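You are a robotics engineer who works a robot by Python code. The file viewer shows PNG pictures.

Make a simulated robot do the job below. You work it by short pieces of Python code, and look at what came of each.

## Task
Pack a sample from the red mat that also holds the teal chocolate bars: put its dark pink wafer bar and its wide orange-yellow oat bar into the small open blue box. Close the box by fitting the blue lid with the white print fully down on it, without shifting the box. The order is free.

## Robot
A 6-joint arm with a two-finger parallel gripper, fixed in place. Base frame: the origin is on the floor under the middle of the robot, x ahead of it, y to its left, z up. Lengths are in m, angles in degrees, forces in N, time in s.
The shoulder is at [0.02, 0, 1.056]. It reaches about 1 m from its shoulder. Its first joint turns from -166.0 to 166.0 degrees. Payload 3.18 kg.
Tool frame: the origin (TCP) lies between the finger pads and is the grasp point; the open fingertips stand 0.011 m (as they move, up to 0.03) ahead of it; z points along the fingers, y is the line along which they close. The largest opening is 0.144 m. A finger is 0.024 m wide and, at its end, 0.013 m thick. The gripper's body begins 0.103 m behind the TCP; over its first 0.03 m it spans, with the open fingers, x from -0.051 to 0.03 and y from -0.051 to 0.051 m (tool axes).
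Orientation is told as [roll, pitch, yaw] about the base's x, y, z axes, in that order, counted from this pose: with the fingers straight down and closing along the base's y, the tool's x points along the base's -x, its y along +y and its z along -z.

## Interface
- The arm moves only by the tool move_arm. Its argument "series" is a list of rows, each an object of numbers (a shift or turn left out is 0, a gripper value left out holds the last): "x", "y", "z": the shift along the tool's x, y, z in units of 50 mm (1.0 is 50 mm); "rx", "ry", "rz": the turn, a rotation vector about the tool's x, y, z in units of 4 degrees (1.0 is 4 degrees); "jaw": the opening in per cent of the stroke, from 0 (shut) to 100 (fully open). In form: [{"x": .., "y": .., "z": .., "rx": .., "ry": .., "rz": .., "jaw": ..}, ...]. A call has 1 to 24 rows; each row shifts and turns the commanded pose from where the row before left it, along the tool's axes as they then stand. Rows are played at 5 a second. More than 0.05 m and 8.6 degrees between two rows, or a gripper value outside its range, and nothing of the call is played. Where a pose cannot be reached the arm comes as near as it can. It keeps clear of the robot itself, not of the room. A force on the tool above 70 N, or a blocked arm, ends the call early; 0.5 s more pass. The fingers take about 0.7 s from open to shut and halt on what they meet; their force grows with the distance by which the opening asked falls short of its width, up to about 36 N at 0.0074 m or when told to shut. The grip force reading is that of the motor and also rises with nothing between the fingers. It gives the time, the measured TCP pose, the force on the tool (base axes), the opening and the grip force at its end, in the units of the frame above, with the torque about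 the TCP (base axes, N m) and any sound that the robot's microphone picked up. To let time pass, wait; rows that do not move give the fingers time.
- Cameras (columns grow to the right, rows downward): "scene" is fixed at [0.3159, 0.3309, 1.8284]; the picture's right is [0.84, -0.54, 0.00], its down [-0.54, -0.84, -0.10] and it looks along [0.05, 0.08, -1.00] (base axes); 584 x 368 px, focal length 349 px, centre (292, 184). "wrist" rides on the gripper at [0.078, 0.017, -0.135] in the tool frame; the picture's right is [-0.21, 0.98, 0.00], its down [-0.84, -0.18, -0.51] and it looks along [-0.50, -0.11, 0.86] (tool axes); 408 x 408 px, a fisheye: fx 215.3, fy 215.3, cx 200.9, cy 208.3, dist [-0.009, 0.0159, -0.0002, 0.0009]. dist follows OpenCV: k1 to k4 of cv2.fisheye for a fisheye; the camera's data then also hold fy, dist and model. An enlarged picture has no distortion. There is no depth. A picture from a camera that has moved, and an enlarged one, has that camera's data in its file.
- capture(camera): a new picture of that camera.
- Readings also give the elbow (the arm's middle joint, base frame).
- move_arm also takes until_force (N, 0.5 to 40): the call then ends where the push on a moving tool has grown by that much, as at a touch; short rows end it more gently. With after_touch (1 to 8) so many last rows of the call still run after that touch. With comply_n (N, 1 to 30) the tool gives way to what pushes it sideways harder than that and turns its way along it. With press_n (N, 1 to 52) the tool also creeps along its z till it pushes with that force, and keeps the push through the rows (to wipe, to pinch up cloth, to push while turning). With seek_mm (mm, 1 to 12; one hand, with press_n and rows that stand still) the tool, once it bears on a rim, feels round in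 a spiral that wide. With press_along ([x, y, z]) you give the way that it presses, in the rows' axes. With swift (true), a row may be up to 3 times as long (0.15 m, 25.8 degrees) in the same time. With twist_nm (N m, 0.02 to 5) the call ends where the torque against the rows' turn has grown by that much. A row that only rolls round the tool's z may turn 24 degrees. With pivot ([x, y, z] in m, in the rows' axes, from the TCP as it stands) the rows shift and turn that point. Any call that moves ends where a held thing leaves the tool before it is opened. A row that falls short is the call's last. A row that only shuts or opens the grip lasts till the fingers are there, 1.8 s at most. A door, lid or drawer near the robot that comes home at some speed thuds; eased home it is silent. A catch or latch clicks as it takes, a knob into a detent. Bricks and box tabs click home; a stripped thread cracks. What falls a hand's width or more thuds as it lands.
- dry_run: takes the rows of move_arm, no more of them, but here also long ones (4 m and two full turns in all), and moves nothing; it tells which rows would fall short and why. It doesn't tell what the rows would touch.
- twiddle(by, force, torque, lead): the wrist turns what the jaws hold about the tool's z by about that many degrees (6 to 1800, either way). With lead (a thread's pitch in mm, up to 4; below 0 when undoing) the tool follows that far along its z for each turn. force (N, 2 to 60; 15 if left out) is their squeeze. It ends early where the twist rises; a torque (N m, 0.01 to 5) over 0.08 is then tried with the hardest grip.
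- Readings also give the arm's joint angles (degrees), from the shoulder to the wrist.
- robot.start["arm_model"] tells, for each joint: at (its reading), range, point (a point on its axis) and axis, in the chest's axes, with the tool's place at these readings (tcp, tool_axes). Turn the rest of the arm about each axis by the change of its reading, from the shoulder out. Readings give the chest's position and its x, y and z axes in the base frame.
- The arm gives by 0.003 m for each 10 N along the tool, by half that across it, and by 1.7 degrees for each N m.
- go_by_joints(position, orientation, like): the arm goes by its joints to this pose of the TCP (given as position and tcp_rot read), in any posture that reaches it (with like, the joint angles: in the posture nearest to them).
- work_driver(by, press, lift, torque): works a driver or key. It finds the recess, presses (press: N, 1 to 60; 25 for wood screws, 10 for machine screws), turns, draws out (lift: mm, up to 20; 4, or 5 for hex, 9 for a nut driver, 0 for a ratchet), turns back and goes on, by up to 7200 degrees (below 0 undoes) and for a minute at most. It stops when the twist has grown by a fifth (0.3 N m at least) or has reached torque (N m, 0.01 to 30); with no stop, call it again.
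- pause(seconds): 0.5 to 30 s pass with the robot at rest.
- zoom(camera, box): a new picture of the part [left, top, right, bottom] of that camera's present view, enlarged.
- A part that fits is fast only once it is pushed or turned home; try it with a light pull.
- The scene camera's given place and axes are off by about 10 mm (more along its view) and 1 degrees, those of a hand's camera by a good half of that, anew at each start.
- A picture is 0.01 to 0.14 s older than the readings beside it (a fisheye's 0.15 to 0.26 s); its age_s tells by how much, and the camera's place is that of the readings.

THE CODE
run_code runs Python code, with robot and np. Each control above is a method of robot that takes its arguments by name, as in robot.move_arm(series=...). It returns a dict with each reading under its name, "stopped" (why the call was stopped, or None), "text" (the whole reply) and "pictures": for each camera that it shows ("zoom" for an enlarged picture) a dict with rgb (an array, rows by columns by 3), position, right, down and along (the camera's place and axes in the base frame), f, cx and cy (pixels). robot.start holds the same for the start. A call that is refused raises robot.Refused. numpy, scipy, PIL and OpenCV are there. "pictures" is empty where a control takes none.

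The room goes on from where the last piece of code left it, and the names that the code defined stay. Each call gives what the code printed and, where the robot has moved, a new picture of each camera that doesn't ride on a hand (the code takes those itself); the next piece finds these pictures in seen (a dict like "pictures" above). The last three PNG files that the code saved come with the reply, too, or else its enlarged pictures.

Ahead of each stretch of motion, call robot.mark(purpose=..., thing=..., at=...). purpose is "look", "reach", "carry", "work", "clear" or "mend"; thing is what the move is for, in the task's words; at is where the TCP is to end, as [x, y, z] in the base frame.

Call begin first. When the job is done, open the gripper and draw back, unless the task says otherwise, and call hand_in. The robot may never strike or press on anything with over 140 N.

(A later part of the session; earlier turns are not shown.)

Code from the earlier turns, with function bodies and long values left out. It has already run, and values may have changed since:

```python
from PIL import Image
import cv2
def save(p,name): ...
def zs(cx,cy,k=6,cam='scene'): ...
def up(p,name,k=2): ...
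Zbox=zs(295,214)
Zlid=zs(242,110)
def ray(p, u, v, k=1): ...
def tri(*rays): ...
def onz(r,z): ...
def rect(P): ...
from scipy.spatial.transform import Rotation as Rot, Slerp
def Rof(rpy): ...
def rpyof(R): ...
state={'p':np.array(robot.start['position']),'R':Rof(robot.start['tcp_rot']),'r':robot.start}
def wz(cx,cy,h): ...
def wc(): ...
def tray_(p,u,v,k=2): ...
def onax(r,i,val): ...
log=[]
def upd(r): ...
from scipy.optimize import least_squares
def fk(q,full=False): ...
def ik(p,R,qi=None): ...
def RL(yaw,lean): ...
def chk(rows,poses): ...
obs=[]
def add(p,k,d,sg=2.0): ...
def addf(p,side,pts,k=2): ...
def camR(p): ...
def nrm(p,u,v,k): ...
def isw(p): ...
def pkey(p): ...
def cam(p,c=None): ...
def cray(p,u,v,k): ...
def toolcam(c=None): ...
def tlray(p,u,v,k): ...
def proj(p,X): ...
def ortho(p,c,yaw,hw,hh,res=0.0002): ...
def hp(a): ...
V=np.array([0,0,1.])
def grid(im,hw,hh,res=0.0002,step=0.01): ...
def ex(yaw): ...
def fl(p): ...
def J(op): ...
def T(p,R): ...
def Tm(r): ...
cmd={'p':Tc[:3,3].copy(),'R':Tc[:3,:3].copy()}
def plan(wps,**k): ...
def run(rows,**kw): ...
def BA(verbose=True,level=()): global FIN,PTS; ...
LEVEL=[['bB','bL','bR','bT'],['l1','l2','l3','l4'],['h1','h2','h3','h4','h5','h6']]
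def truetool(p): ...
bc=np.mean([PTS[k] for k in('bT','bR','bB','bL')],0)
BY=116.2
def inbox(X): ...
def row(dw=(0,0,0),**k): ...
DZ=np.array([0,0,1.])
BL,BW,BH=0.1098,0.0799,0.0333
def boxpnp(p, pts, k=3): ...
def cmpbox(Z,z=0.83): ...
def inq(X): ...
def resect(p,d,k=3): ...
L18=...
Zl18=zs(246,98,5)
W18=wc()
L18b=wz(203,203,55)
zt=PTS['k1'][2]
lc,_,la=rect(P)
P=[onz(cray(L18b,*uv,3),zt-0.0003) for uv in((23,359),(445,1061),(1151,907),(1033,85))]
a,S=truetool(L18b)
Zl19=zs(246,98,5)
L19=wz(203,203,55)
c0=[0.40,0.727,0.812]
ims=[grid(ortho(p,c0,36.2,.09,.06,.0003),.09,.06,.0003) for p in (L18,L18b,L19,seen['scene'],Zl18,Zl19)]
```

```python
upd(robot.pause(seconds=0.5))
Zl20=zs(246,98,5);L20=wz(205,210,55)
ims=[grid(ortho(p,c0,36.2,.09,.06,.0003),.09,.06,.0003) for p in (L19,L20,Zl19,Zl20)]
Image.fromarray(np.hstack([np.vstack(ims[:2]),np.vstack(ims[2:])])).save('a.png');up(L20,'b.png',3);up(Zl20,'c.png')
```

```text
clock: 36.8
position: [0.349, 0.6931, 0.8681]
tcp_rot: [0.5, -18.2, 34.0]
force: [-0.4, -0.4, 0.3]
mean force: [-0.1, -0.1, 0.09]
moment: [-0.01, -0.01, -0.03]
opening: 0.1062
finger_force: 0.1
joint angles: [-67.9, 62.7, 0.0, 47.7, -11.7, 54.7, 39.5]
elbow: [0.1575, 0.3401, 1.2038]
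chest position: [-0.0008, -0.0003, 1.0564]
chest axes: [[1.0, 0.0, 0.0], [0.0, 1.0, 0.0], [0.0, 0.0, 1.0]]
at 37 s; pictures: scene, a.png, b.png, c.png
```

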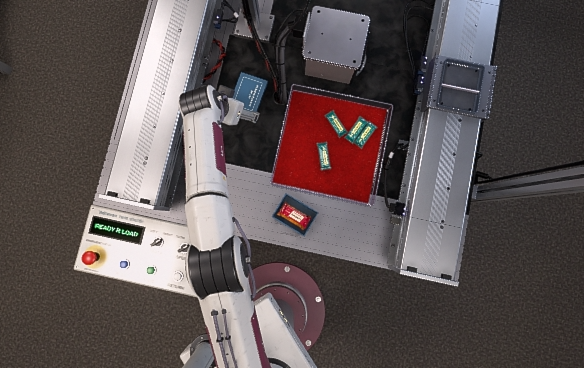

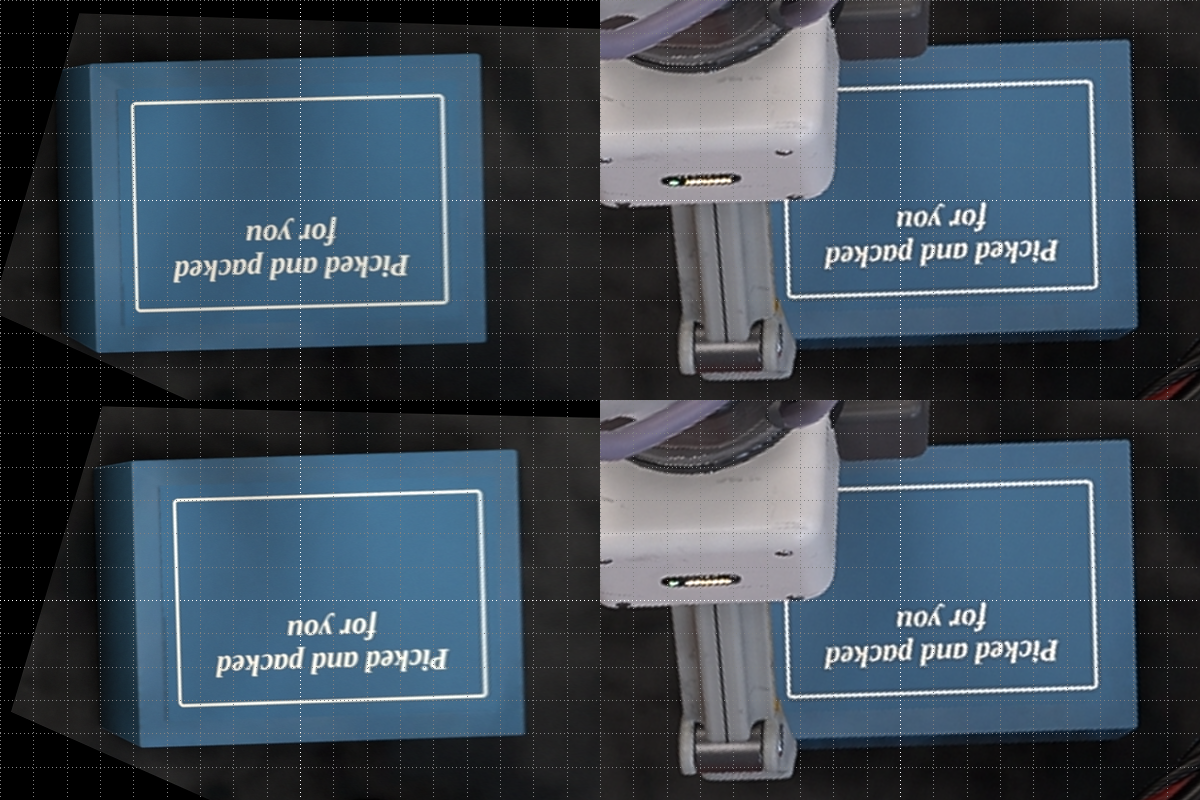

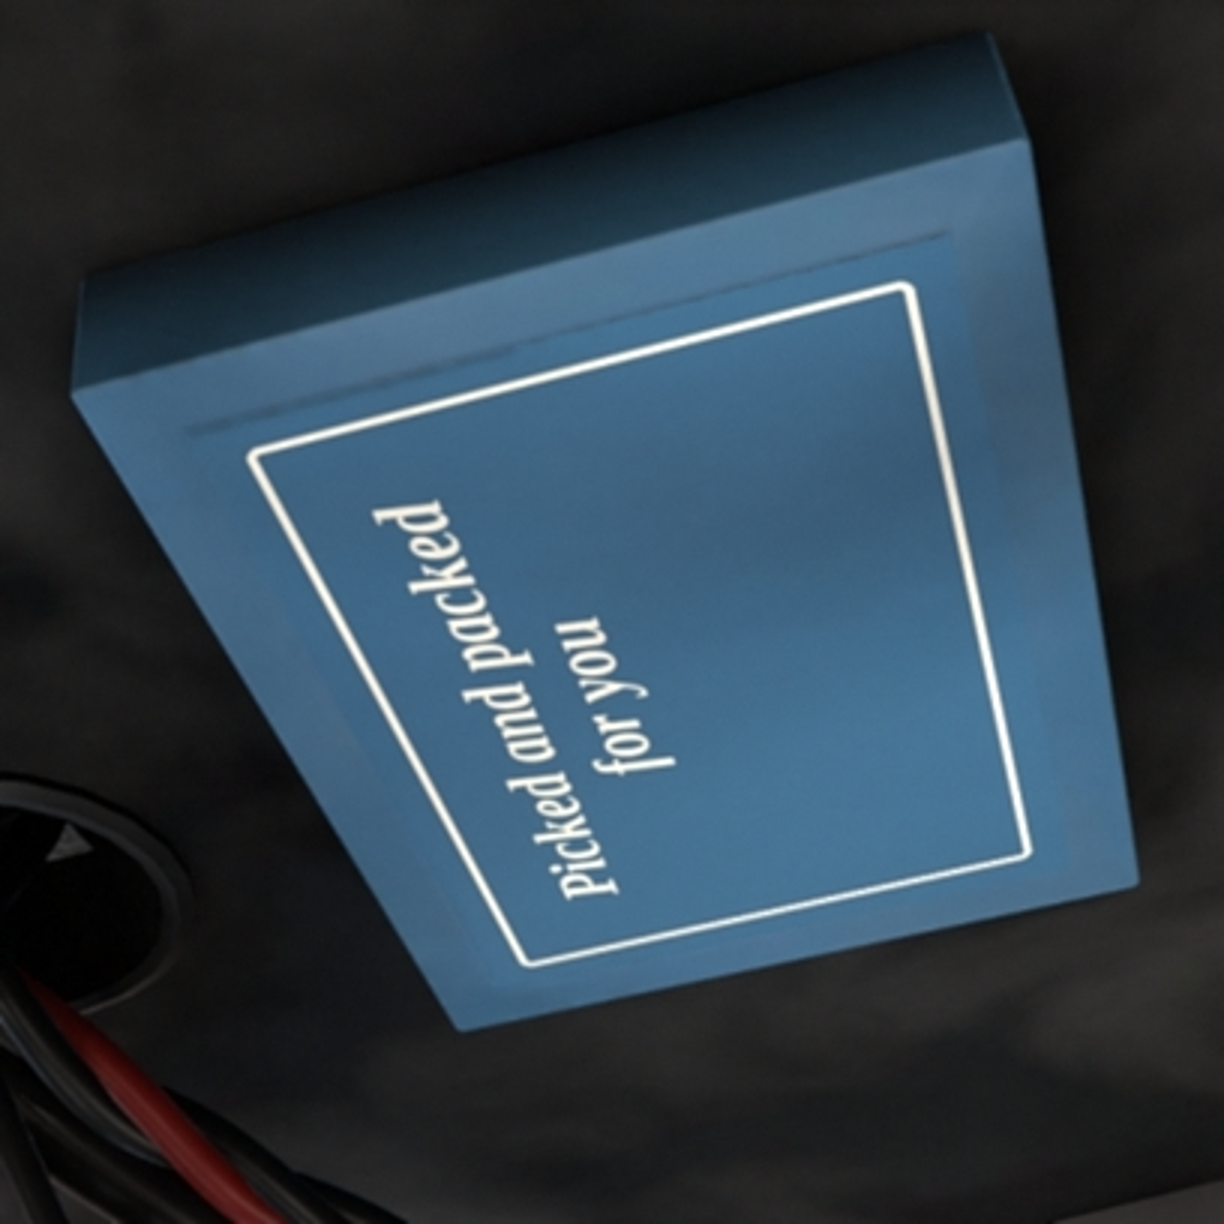

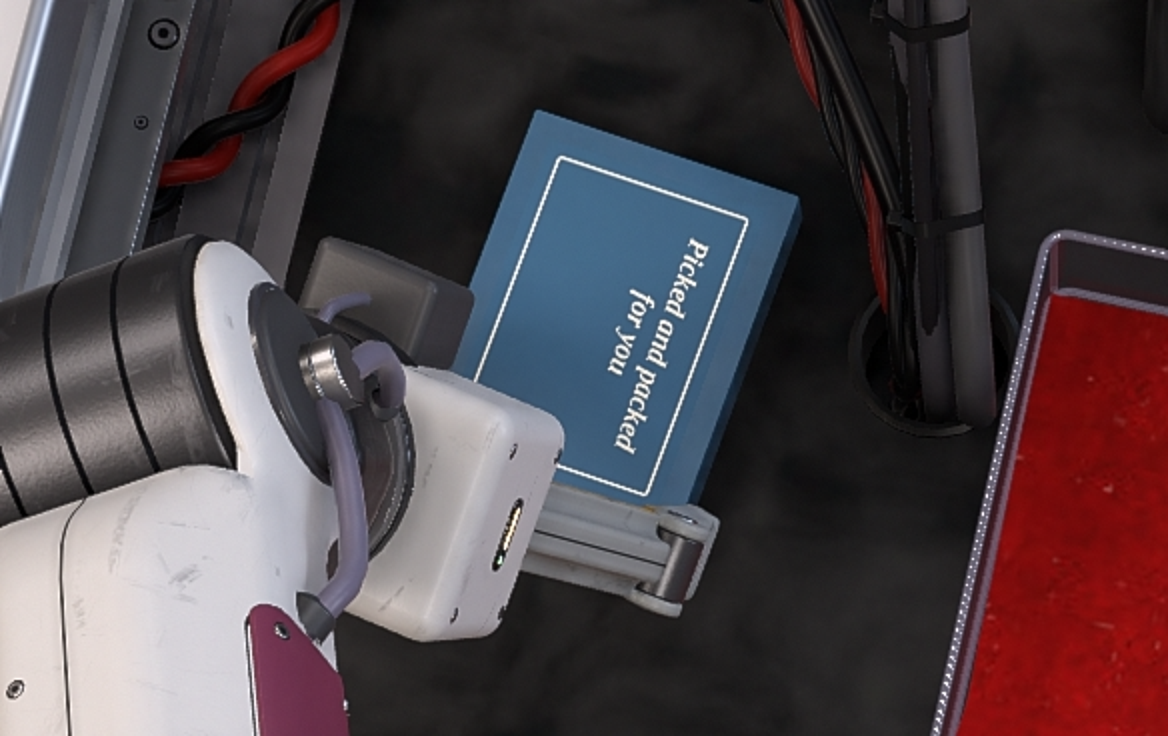

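```python
kf=dict(k1=(252,458),k2=(528,966),k3=(1028,854),k4=(908,285));kc=dict(kc1=(71,393),kc2=(460,1033),kc3=(1139,884),kc4=(1029,138))
add(L20,3,{**kf,**kc},3)
add(Zl20,2,dict(k1=(647,496),k2=(748,218),k3=(559.5,156),kc2=(798,196),kc3=(537,109)),2)
LEVEL[1]=['l1','l2','l3','l4','k1','k2','k3']
sol=BA(False)
print([PTS[k] for k in('k1','k2','k3','l1','bB')]);zt=PTS['k1'][2]
P=[onz(cray(L20,*uv,3),zt) for uv in kf.values()];lc,_,la=rect(P);print(rect(P))
P=[onz(cray(L20,*uv,3),zt-0.0003) for uv in kc.values()];print(rect(P))
print(tri(cray(L20,86,276,3),(P[0],V)),tri(cray(L20,990,33,3),(P[3],V)))
a,S=truetool(L20);print(a,a-cmd['p'],a-state['p'],rpyof(S))
LY=37.9
for lean in (22,24,25,26,28):
    R=RL(LY,lean);g=np.array([lc[0],lc[1],0.8035])+0.003*ex(LY)-0.028*R[:,2]
    print(lean,[ik(g+d,R)[0][[3,4,5]] for d in ([0,0,0],[0,-0.003,0.02],[-0.01,-0.03,0.05])], ik(bc+[0,0,0.02],RL(116.2,lean))[0])
```

```text
rms 0.54292671359159 max 3.9180086497668727 frms 0.4850532733345755
scene [ 0.006  -0.0037 -0.011   0.0075 -0.0129  0.0021] 
wrist [-0.005  -0.0037  0.008   0.0066  0.0043  0.0059] 
toolcam [ 0.0772  0.0119 -0.1267] 
finger [ 0.0117  0.0115  0.0559 -0.      0.0019] [0.0359, 0.0545, 0.0604, 0.0931, 0.1435] [0.0293 0.0289 0.0287 0.025  0.0104]
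[array([0.3907, 0.6821, 0.8123]), array([0.4631, 0.739 , 0.8123]), array([0.4251, 0.7874, 0.8122]), array([0.3425, 0.6513, 0.8123]), array([0.3174, 0.281 , 0.8297])]
(array([0.4078, 0.7347, 0.8123]), [0.0918, 0.0615, 0.0919, 0.0617], [38.1, 128.2, -142.0, -51.7])
(array([0.4075, 0.7345, 0.812 ]), [0.1165, 0.0861, 0.1162, 0.0863], [38.0, 128.1, -142.0, -52.1])
(array([0.3882, 0.6649, 0.7958]), [0.0002, 0.0002]) (array([0.3352, 0.7327, 0.7967]), [0.0, 0.0])
[0.3474 0.6947 0.8682] [-0.0012  0.0008  0.0011] [-0.0016  0.0016  0.0001] [  0.6389 -18.133   33.9362]
22 [array([ 12. , -11. ,  65.6]), array([ 18.9, -11.2,  63.7]), array([ 43.7, -12.5,  53. ])] [ -36.3   31.6    0.   119.    42.9   32.8 -117.1]
24 [array([ 28.8, -13.5,  55. ]), array([ 30.9, -13.4,  55.4]), array([ 48.4, -14.6,  48.7])] [ -35.2   32.     0.   119.4   46.4   33.7 -121.3]
25 [array([ 32.8, -14.7,  52. ]), array([ 34.6, -14.5,  52.6]), array([ 50.5, -15.8,  46.7])] [ -34.6   32.1    0.   119.5   48.    34.2 -123.3]
26 [array([ 36.2, -16. ,  49.3]), array([ 37.7, -15.7,  50. ]), array([ 52.5, -17.1,  44.8])] [ -34.1   32.3    0.   119.7   49.6   34.7 -125.3]
28 [array([ 41.6, -18.7,  44.7]), array([ 43. , -18.4,  45.5]), array([ 56.1, -19.9,  41.1])] [ -33.    32.8    0.   119.9   52.7   35.9 -129. ]
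at 37 s; pictures: none, as the robot has not moved
```

```python
LY=38.0;LEAN=25.5;Rl=RL(LY,LEAN)
tip=np.array([lc[0],lc[1],0.8035])+0.005*ex(LY);gl=tip-0.028*Rl[:,2]+np.array([0.0008,-0.0005,0]);print(gl)
rows,poses=plan([(gl-0.014*ex(LY)+0.018*DZ,RL(37.6,24.6)),(gl,Rl)],speed=0.018,jaw=J(0.099),jw=(0.3,0.35))
if chk(rows,poses):
    robot.mark(purpose='reach',thing='blue lid with the white print',at=fl(gl))
    r=run(rows)
    L21=wz(205,185,90);up(L21,'a.png',3)
```

```text
[0.403  0.7298 0.8288]
n 7 qmin [-67.9  64.    0.   33.3 -15.1  50.8  35.3] qmax [-66.1  73.7   0.   45.4 -12.4  55.5  39.3]
max step 0.015036962374803836 2.0142210716363906
every row is in reach
clock: 38.6
position: [0.4039, 0.7298, 0.8303]
tcp_rot: [0.2, -25.1, 37.9]
force: [1.0, 0.4, 0.6]
moment: [0.02, 0.0, -0.03]
opening: 0.0991
finger_force: 0.2
joint angles: [-65.9, 73.9, 0.0, 32.4, -14.4, 52.0, 34.6]
elbow: [0.1801, 0.3557, 1.1262]
joints allow a turn about the tool's z of: [130.0, -200.0]
chest position: [-0.0008, -0.0003, 1.0564]
chest axes: [[1.0, 0.0, 0.0], [0.0, 1.0, 0.0], [0.0, 0.0, 1.0]]
stopped None meas-cmd [ 0.0009 -0.      0.0015] [ 0.2  0.4 -0.1]
at 39 s; pictures: scene, a.png
```

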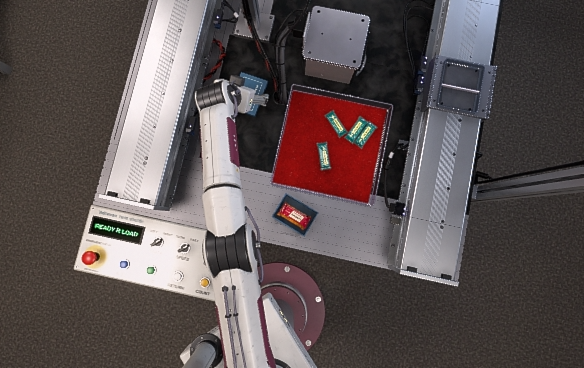

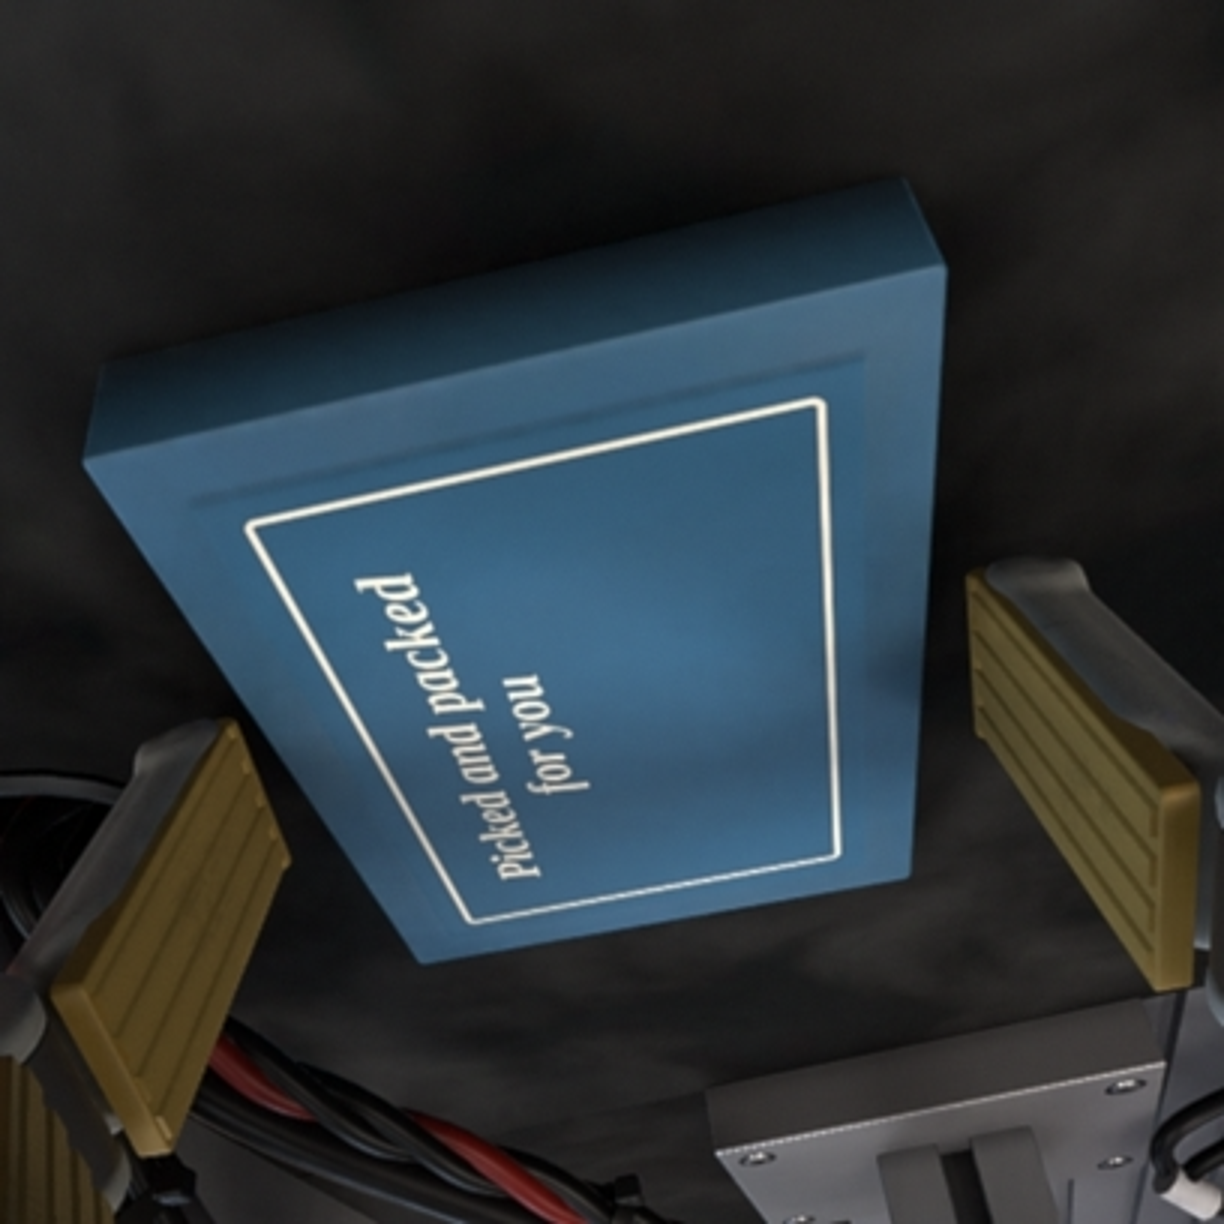

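```python
LL,LW,LH,FLn,FWd=0.1164,0.0864,0.0157,0.092,0.0617
LM={}
for i,(sx,sy) in enumerate([(-1,-1),(1,-1),(1,1),(-1,1)],1):
    LM[f'k{i}']=np.array([sx*FLn/2,sy*FWd/2,0.0003]);LM[f'kc{i}']=np.array([sx*LL/2,sy*LW/2,0]);LM[f'kb{i}']=np.array([sx*LL/2,sy*LW/2,-LH])
def pnp_tool(p,M,d,k=3,lean=25.5):
    o,Rc=toolcam()
    R0_=RL(0,lean).T
    def f(x):
        R=R0_@Rot.from_rotvec(x[3:]).as_matrix();r=[]
        for n,uv in d.items():
            q=Rc.T@(x[:3]+R@M[n]-o);r+=list((q[:2]/q[2]*p['f']+[p['cx'],p['cy']])*k-uv)
        return r
    s_=least_squares(f,[0,0,0.02,0,0,0],x_scale=0.001);print('pnp max',np.abs(s_.fun).max())
    return T(s_.x[:3],R0_@Rot.from_rotvec(s_.x[3:]).as_matrix())
Tl=pnp_tool(L21,LM,dict(k1=(249,527),k2=(472,922),k3=(837,854),k4=(822,401),kc1=(82,462),kc2=(423,965),kc3=(911,875),kc4=(947,265),kb1=(104,368),kb4=(906,179)))
Ti=np.linalg.inv(Tl);print(Ti[:3,3],rpyof(Ti[:3,:3]))
for sd in(-1,1): print([(Ti@[x,sd*0.043,0.028,1])[:3] for x in(.012,-.012)])
```

```text
pnp max 2.093046319447666
[-0.0082  0.0001  0.0207] [  0.2565 -25.1369  -0.1315]
[array([-0.0072, -0.0427, -0.0099]), array([ 0.0145, -0.0428,  0.0003])]
[array([-0.0072,  0.0433, -0.0096]), array([0.0146, 0.0432, 0.0006])]
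at 39 s; pictures: none, as the robot has not moved
```

```python
r=run([row(-0.0021*DZ+0.0007*ex(LY))]*2)
if r['force'][2]<2.5:
    r=run([dict(jaw=J(0.0795))])
L22=wz(205,185,90);up(L22,'a.png',3)
```

```text
clock: 39.2
position: [0.4047, 0.7306, 0.8263]
tcp_rot: [0.2, -25.2, 37.9]
force: [-1.2, -0.7, 3.5]
moment: [-0.15, -0.04, -0.1]
opening: 0.0996
finger_force: 0.4
joint angles: [-65.9, 74.7, 0.0, 31.1, -14.4, 52.5, 34.5]
elbow: [0.1795, 0.3563, 1.1242]
joints allow a turn about the tool's z of: [130.0, -200.0]
chest position: [-0.0008, -0.0004, 1.0564]
chest axes: [[1.0, 0.0, 0.0], [0.0, 1.0, 0.0001], [0.0, -0.0001, 1.0]]
stopped None meas-cmd [ 0.0006 -0.0001  0.0017] [ 0.2  0.3 -0.1]
at 39 s; pictures: scene, a.png
```

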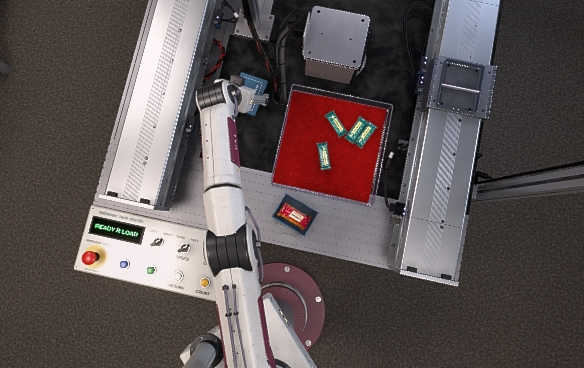

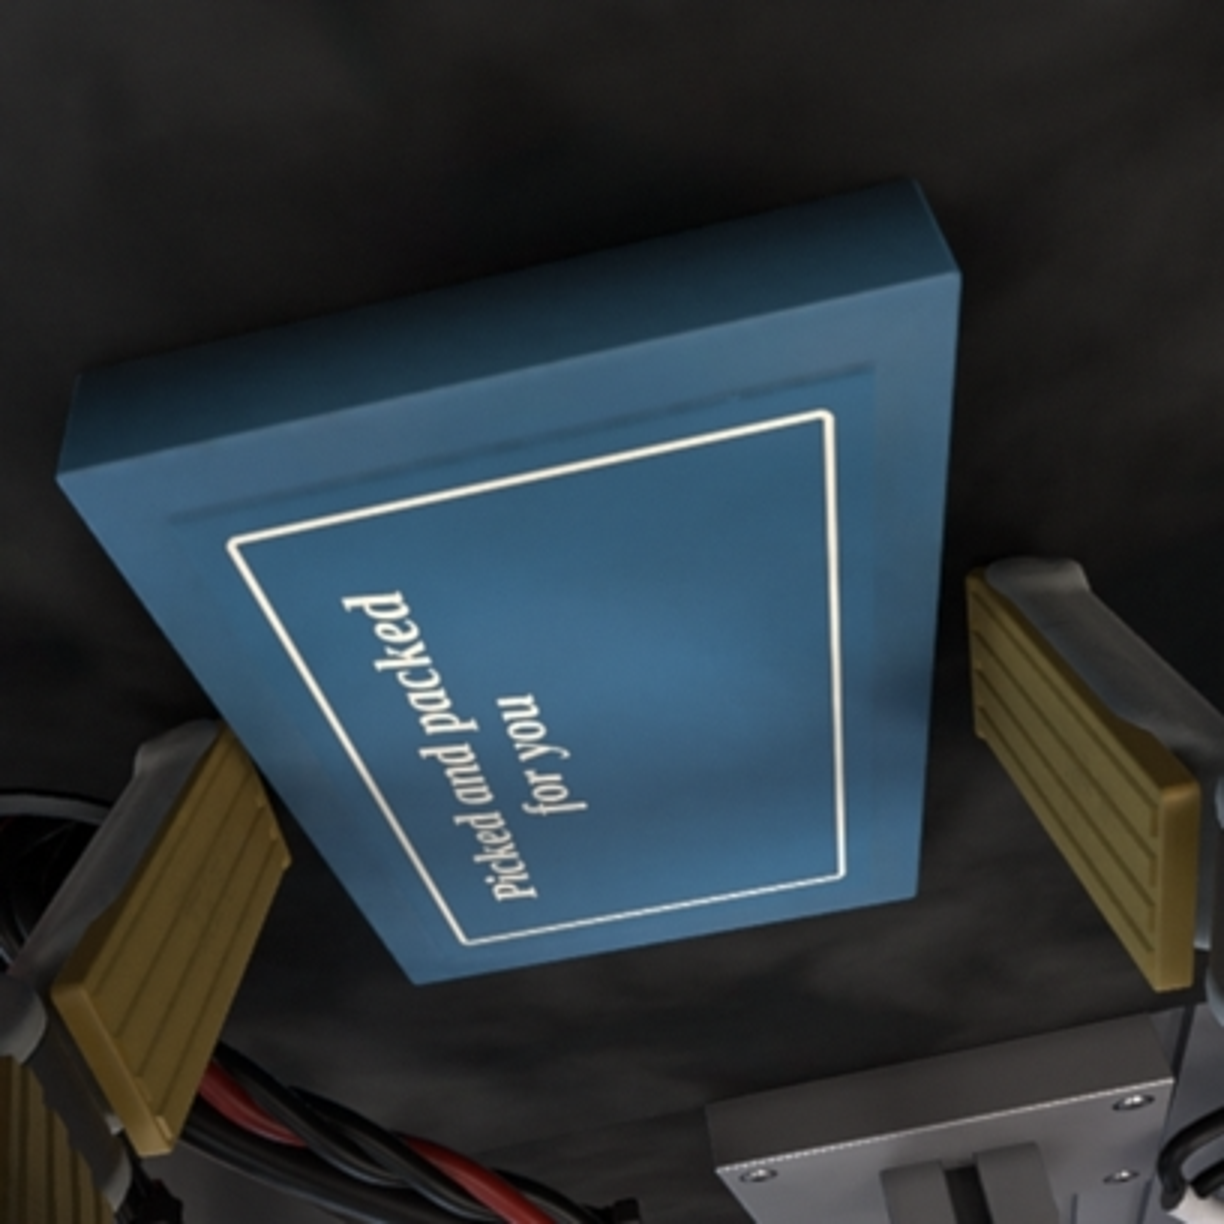

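```python
r=run([row(0.0027*DZ),dict(jaw=J(0.0785))])
L23=wz(205,185,90);up(L23,'a.png',3)
```

```text
clock: 40.4
position: [0.4054, 0.7304, 0.829]
tcp_rot: [0.1, -25.6, 37.7]
force: [-0.8, -0.8, 3.0]
moment: [-0.05, -0.11, -0.07]
opening: 0.0856
finger_force: 28.3
joint angles: [-65.9, 74.0, 0.0, 32.3, -14.8, 51.6, 35.0]
elbow: [0.1777, 0.3533, 1.1269]
joints allow a turn about the tool's z of: [130.0, -200.0]
chest position: [-0.0008, -0.0004, 1.0564]
chest axes: [[1.0, 0.0, 0.0], [0.0, 1.0, 0.0001], [0.0, -0.0001, 1.0]]
stopped None meas-cmd [ 0.0013 -0.0003  0.0017] [ 0.1 -0.1 -0.3]
at 40 s; pictures: scene, a.png
```

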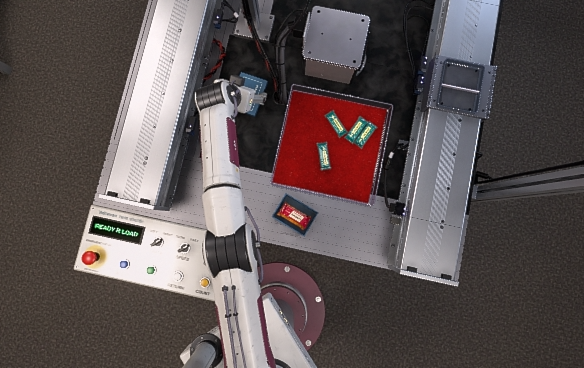

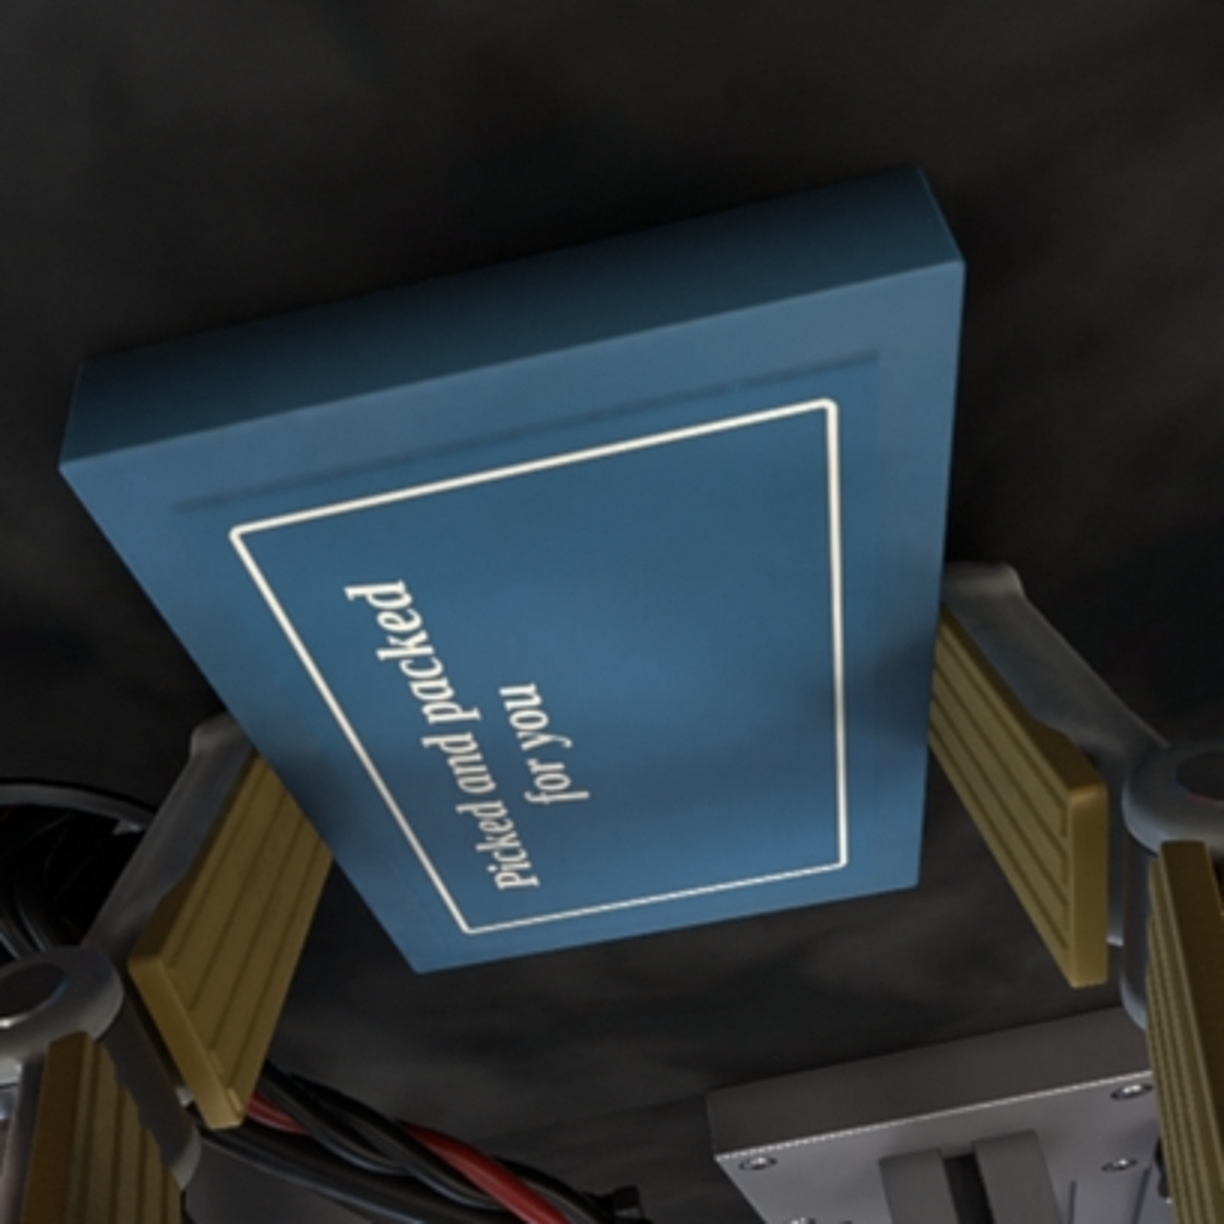

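```python
Tl=pnp_tool(L23,LM,dict(k1=(234,533),k2=(467,932),k3=(843,863),k4=(832,402),kc1=(59,466),kc2=(417,974),kc3=(917,884),kc4=(965,261),kb1=(82,365),kb4=(920,168)))
Ti=np.linalg.inv(Tl);print(Ti[:3,3],rpyof(Ti[:3,:3]))
bc=np.mean([PTS[k] for k in('bT','bR','bB','bL')],0)
def blue_edges(Z,c,yaw,L,W,sides='+x -x +y -y'.split(),xr=None,yr=None):
    # outer outline of a blue rectangle on grey, in the frame (c,yaw); returns points per side
    res=0.0001;hw,hh=.07,.055;im=ortho(Z,c,yaw,hw,hh,res).astype(float);b=cv2.GaussianBlur(im[...,2]-im[...,0],(0,0),1.5)
    out={}
    for sd in sides:
        sg=1 if sd[0]=='+' else -1;pts=[]
        rng=(yr if yr is not None else np.arange(-W/2+.004,W/2-.004,.002)) if sd[1]=='x' else (xr if xr is not None else np.arange(-L/2+.004,L/2-.004,.002))
        for t in rng:
            e=(L if sd[1]=='x' else W)/2;ss=sg*np.arange(e-.0025,e+.004,res)
            X,Y=(ss,np.full_like(ss,t)) if sd[1]=='x' else (np.full_like(ss,t),ss)
            pr=cv2.remap(b.astype(np.float32),((X+hw)/res-.5).astype(np.float32)[None],((hh-Y)/res-.5).astype(np.float32)[None],cv2.INTER_LINEAR)[0]
            th=(pr.max()+np.median(pr[-10:]))/2;i=np.where(pr>th)[0][-1]
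            if i+1<len(pr) and pr.max()-np.median(pr[-10:])>20:
                s_=ss[i]+(ss[i+1]-ss[i])*(pr[i]-th)/(pr[i]-pr[i+1]);pts.append((t,s_))
        pts=np.array(pts);k_,m_=np.polyfit(pts[:,0],pts[:,1],1)
        out[sd]=(round(m_*1000,2),round(np.degrees(k_)*(1 if sd[1]=='y' else -1),2),round(pts[:,1].mean()*1000,2))
    return out
print(bc,blue_edges(Zbox,bc,BY,BL,BW));Z23=zs(295,214);E=blue_edges(Z23,bc,BY,BL,BW);print(E)
bc2=bc+(E['+x'][0]+E['-x'][0])/2000*ex(BY)+(E['+y'][0]+E['-y'][0])/2000*ex(BY+90);BY2=BY+np.mean([E[k][1] for k in E]);print(bc2,BY2)
def Rz(a): return Rot.from_euler('z',a,degrees=True).as_matrix()
Th=T(bc2+(LH+0.011)*DZ,Rz(BY2))@Ti;print(Th[:3,3],rpyof(Th[:3,:3]))
p=cmd['p']
rows,poses=plan([(p+[-0.002,-0.006,0.022],cmd['R']),([0.375,0.65,0.895],RL(50,25.5)),([0.333,0.39,0.905],RL(108,25.5)),(Th[:3,3],Th[:3,:3])],speed=0.035,rs=7)
print(np.array([p for p,_ in poses]));ok=chk(rows,poses)
```

```text
pnp max 1.1425278480735415
[-0.0049  0.0001  0.0165] [  0.1967 -25.6539  -0.0378]
[0.3289 0.3478 0.8299] {'+x': (np.float64(55.0), np.float64(0.06), np.float64(55.0)), '-x': (np.float64(-55.28), np.float64(0.14), np.float64(-55.28)), '+y': (np.float64(39.86), np.float64(0.14), np.float64(39.86)), '-y': (np.float64(-40.21), np.float64(0.1), np.float64(-40.21))}
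{'+x': (np.float64(54.91), np.float64(0.01), np.float64(54.91)), '-x': (np.float64(-55.4), np.float64(0.07), np.float64(-55.4)), '+y': (np.float64(40.38), np.float64(0.11), np.float64(40.38)), '-y': (np.float64(-39.72), np.float64(0.09), np.float64(-39.72))}
[0.3287 0.3475 0.8299] 116.27
[0.3308 0.3431 0.8731] [  0.1967 -25.6539 116.2322]
[[0.4031 0.7278 0.8411]
 [0.3988 0.716  0.8612]
 [0.3874 0.6874 0.8825]
 [0.3762 0.6545 0.8944]
 [0.369  0.6247 0.8971]
 [0.3623 0.594  0.8992]
 [0.356  0.5626 0.901 ]
 [0.3503 0.5308 0.9024]
 [0.3451 0.4989 0.9034]
 [0.3406 0.4672 0.9042]
 [0.3369 0.4359 0.9047]
 [0.3341 0.4054 0.905 ]
 [0.3322 0.3759 0.9006]
 [0.3312 0.3539 0.8827]
 [0.3308 0.3431 0.8731]]
n 15 qmin [ -66.    27.1    0.    34.5  -15.    22.4 -120.8] qmax [-33.5  72.1   0.  119.1  45.3  51.5  35.1]
max step 0.037434246133534396 6.934049094978715
every row is in reach
at 40 s; pictures: scene, 138_zoom.png
```

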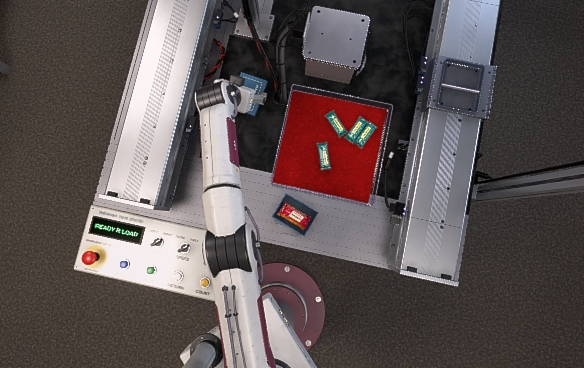

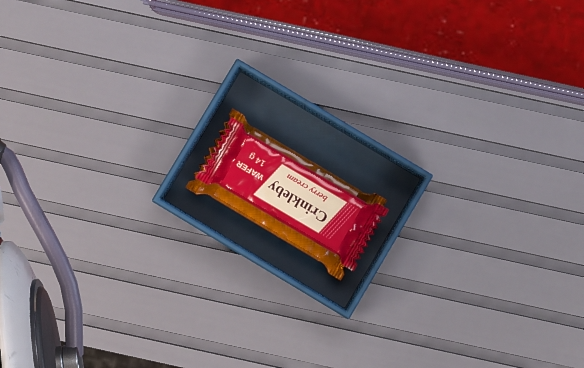

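```python
robot.mark(purpose='carry',thing='blue lid with the white print',at=fl(Th[:3,3]-0.012*DZ))
r=run(rows)
L24=wz(205,175,98);up(L24,'b.png',3)
Z24=zs(295,214);up(Z24,'c.png')
Image.fromarray(grid(ortho(Z24,bc2+(LH+0.011)*DZ,BY2,.07,.055,.00012),.07,.055,.00012)).save('a.png')
```

```text
clock: 44.0
position: [0.3307, 0.3439, 0.873]
tcp_rot: [0.5, -25.9, 116.0]
force: [0.3, 0.4, -0.5]
moment: [0.0, -0.03, -0.01]
opening: 0.0856
finger_force: 28.3
joint angles: [-33.4, 29.5, 0.0, 119.0, 45.4, 37.7, -120.8]
elbow: [0.2098, 0.1253, 1.38]
joints allow a turn about the tool's z of: [290.0, -50.0]
chest position: [-0.0008, -0.0003, 1.0564]
chest axes: [[1.0, 0.0, 0.0], [0.0, 1.0, 0.0], [0.0, 0.0, 1.0]]
stopped None meas-cmd [-0.0001  0.0008 -0.0001] [ 0.3033 -0.2461 -0.2322]
at 44 s; pictures: scene, b.png, c.png, a.png
```

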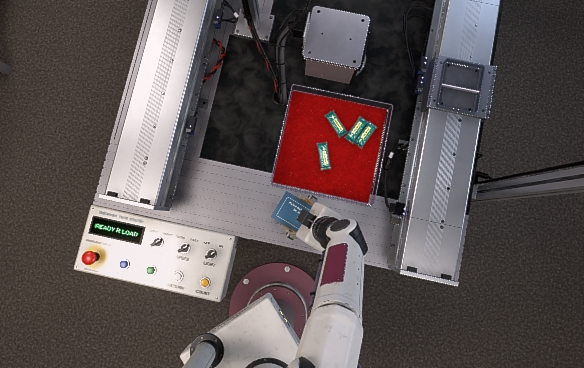

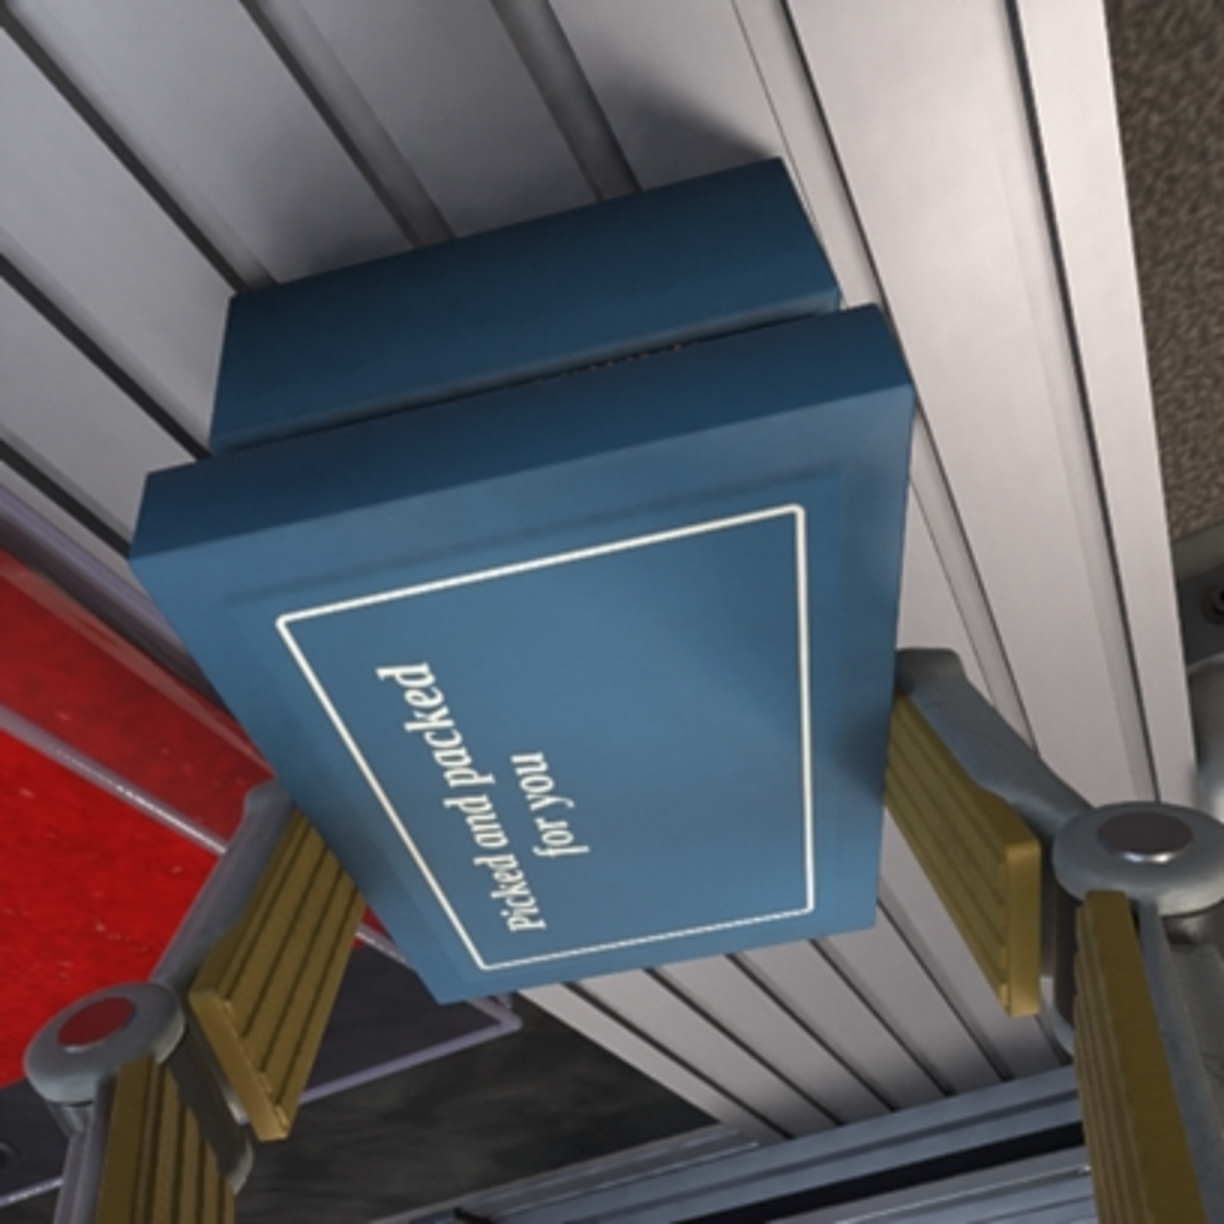

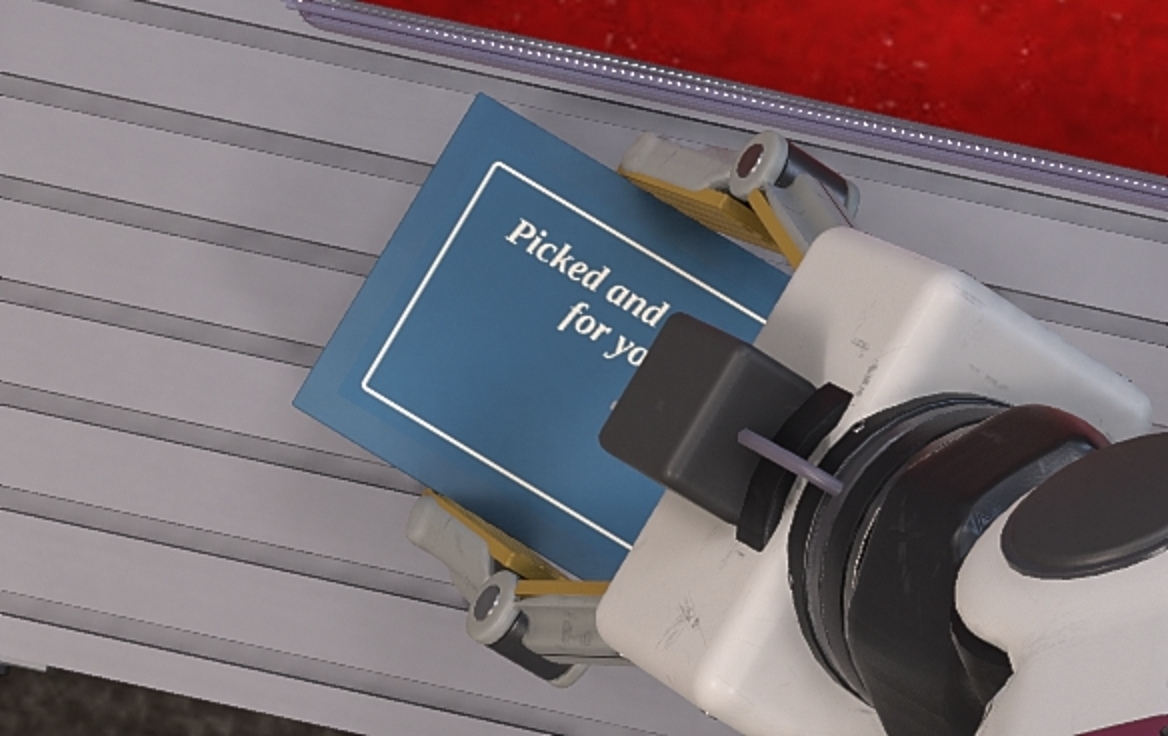

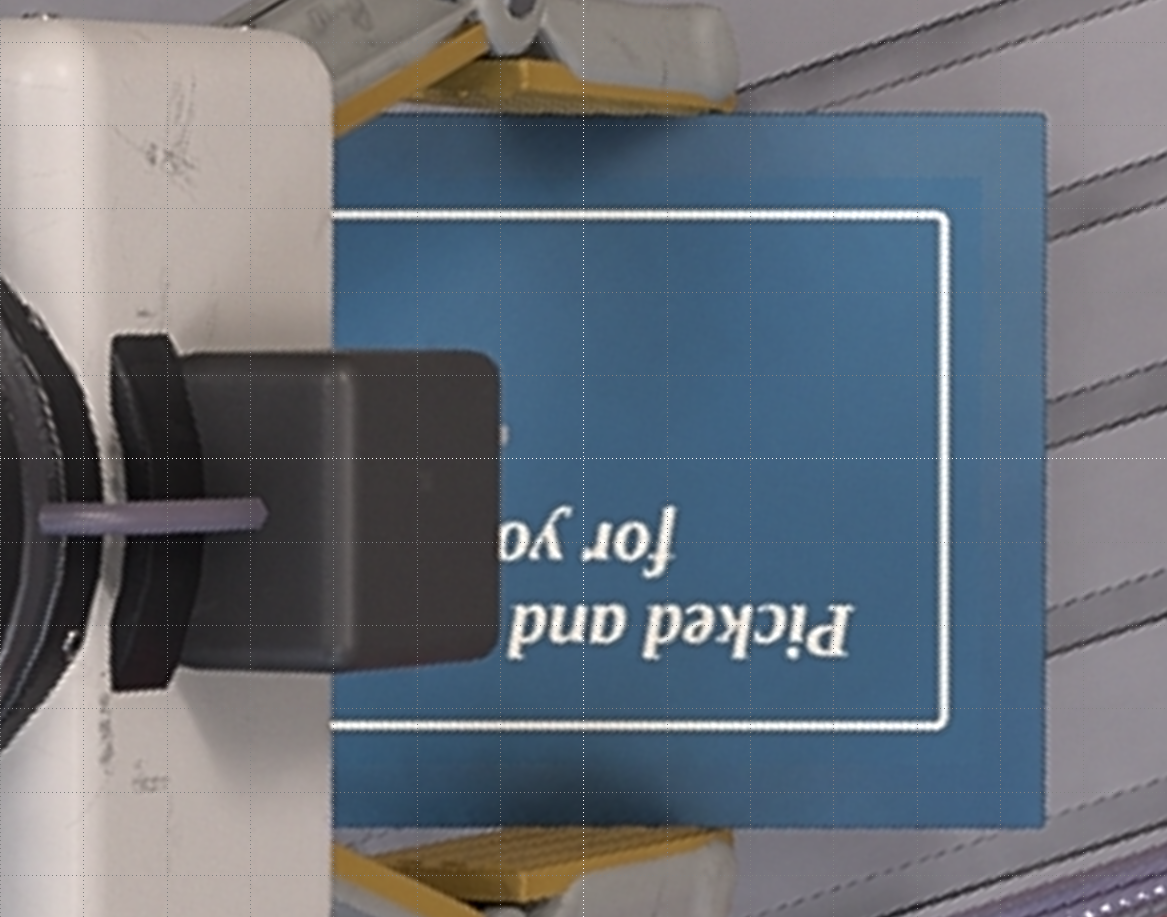

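```python
Tl=pnp_tool(L24,LM,dict(k1=(281,623),k2=(485,967),k3=(811,909),k4=(801,507),kc1=(129,561),kc2=(441,1004),kc3=(876,927),kc4=(914,383),kb1=(148,474),kb4=(875,304)))
Ti=np.linalg.inv(Tl);print(Ti[:3,3],rpyof(Ti[:3,:3]))
BL,BW=0.1101,0.0800
BM=dict(a=np.array([-BL/2,-BW/2,0]),b=np.array([-BL/2,BW/2,0]),c=np.array([-BL/2,-BW/2,-BH]),d=np.array([-BL/2,BW/2,-BH]))
Tb=pnp_tool(L24,BM,dict(a=(209,445),b=(840,292),c=(232,297),d=(780,156)))
rel=np.linalg.inv(Tb)@Tl;print('lid in box',rel[:3,3],Rot.from_matrix(rel[:3,:3]).as_euler('xyz',degrees=True))
print('lid by reading',Rot.from_matrix(state['R']@Tl[:3,:3]).as_euler('xyz',degrees=True))
def lid_frame(Z,c,yaw):
    res=0.0001;hw,hh=.07,.055;im=ortho(Z,c,yaw,hw,hh,res).astype(np.float32)[...,0]
    out={}
    for sd,e,rng in(('+x',.046,np.arange(-.024,.024,.001)),('-x',-.046,np.arange(-.024,.024,.001)),('+y',.0308,np.arange(-.025,.038,.001)),('-y',-.0308,np.arange(-.025,.038,.001))):
        pts=[]
        for t in rng:
            ss=np.arange(e-.0045,e+.0045,res);X,Y=(ss,np.full_like(ss,t)) if sd[1]=='x' else (np.full_like(ss,t),ss)
            pr=cv2.remap(im,((X+hw)/res-.5).astype(np.float32)[None],((hh-Y)/res-.5).astype(np.float32)[None],cv2.INTER_LINEAR)[0]
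            w_=np.clip(pr-(pr.max()+np.median(pr))/2,0,None)
            pts.append((t,(w_*ss).sum()/(w_.sum()+1e-9)))
        pts=np.array(pts);k_,m_=np.polyfit(pts[:,0],pts[:,1],1);out[sd]=(round(float(m_*1000),2),round(float(np.degrees(k_)*(1 if sd[1]=='y' else -1)),2))
    return out
l0=np.mean([PTS[k] for k in('l1','l2','l3','l4')],0)
print('at first',lid_frame(Zlid,l0,33.8),blue_edges(Zlid,l0,33.8,LL,LW,['+x','+y']))
print('now',lid_frame(Z24,bc2+0.0267*DZ,BY2),blue_edges(Z24,bc2+0.0267*DZ-0.002*ex(BY2),BY2,LL,LW,['+x','+y','-y'],xr=np.arange(.025,.054,.002)))
B24=wz(185,125,75);up(B24,'a.png',3)
```

```text
pnp max 2.7786552880247655
[-0.0049  0.0001  0.0169] [ -0.0395 -25.5919  -0.126 ]
pnp max 2.0435523554212978
lid in box [-0.0018 -0.0016  0.0277] [ 0.0232 -1.7809 -0.2084]
lid by reading [  0.4847  -0.3102 116.359 ]
at first {'+x': (45.93, -0.2), '-x': (-45.97, -0.16), '+y': (30.84, -0.12), '-y': (-30.7, -0.11)} {'+x': (np.float64(58.12), np.float64(-0.2), np.float64(58.12)), '+y': (np.float64(43.02), np.float64(-0.17), np.float64(43.02))}
now {'+x': (43.33, -0.06), '-x': (-44.82, 6.87), '+y': (29.25, -0.03), '-y': (-32.07, -0.07)} {'+x': (np.float64(57.4), np.float64(-0.16), np.float64(57.4)), '+y': (np.float64(41.42), np.float64(0.05), np.float64(41.45)), '-y': (np.float64(-44.42), np.float64(0.09), np.float64(-44.36))}
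at 44 s; pictures: a.png
```

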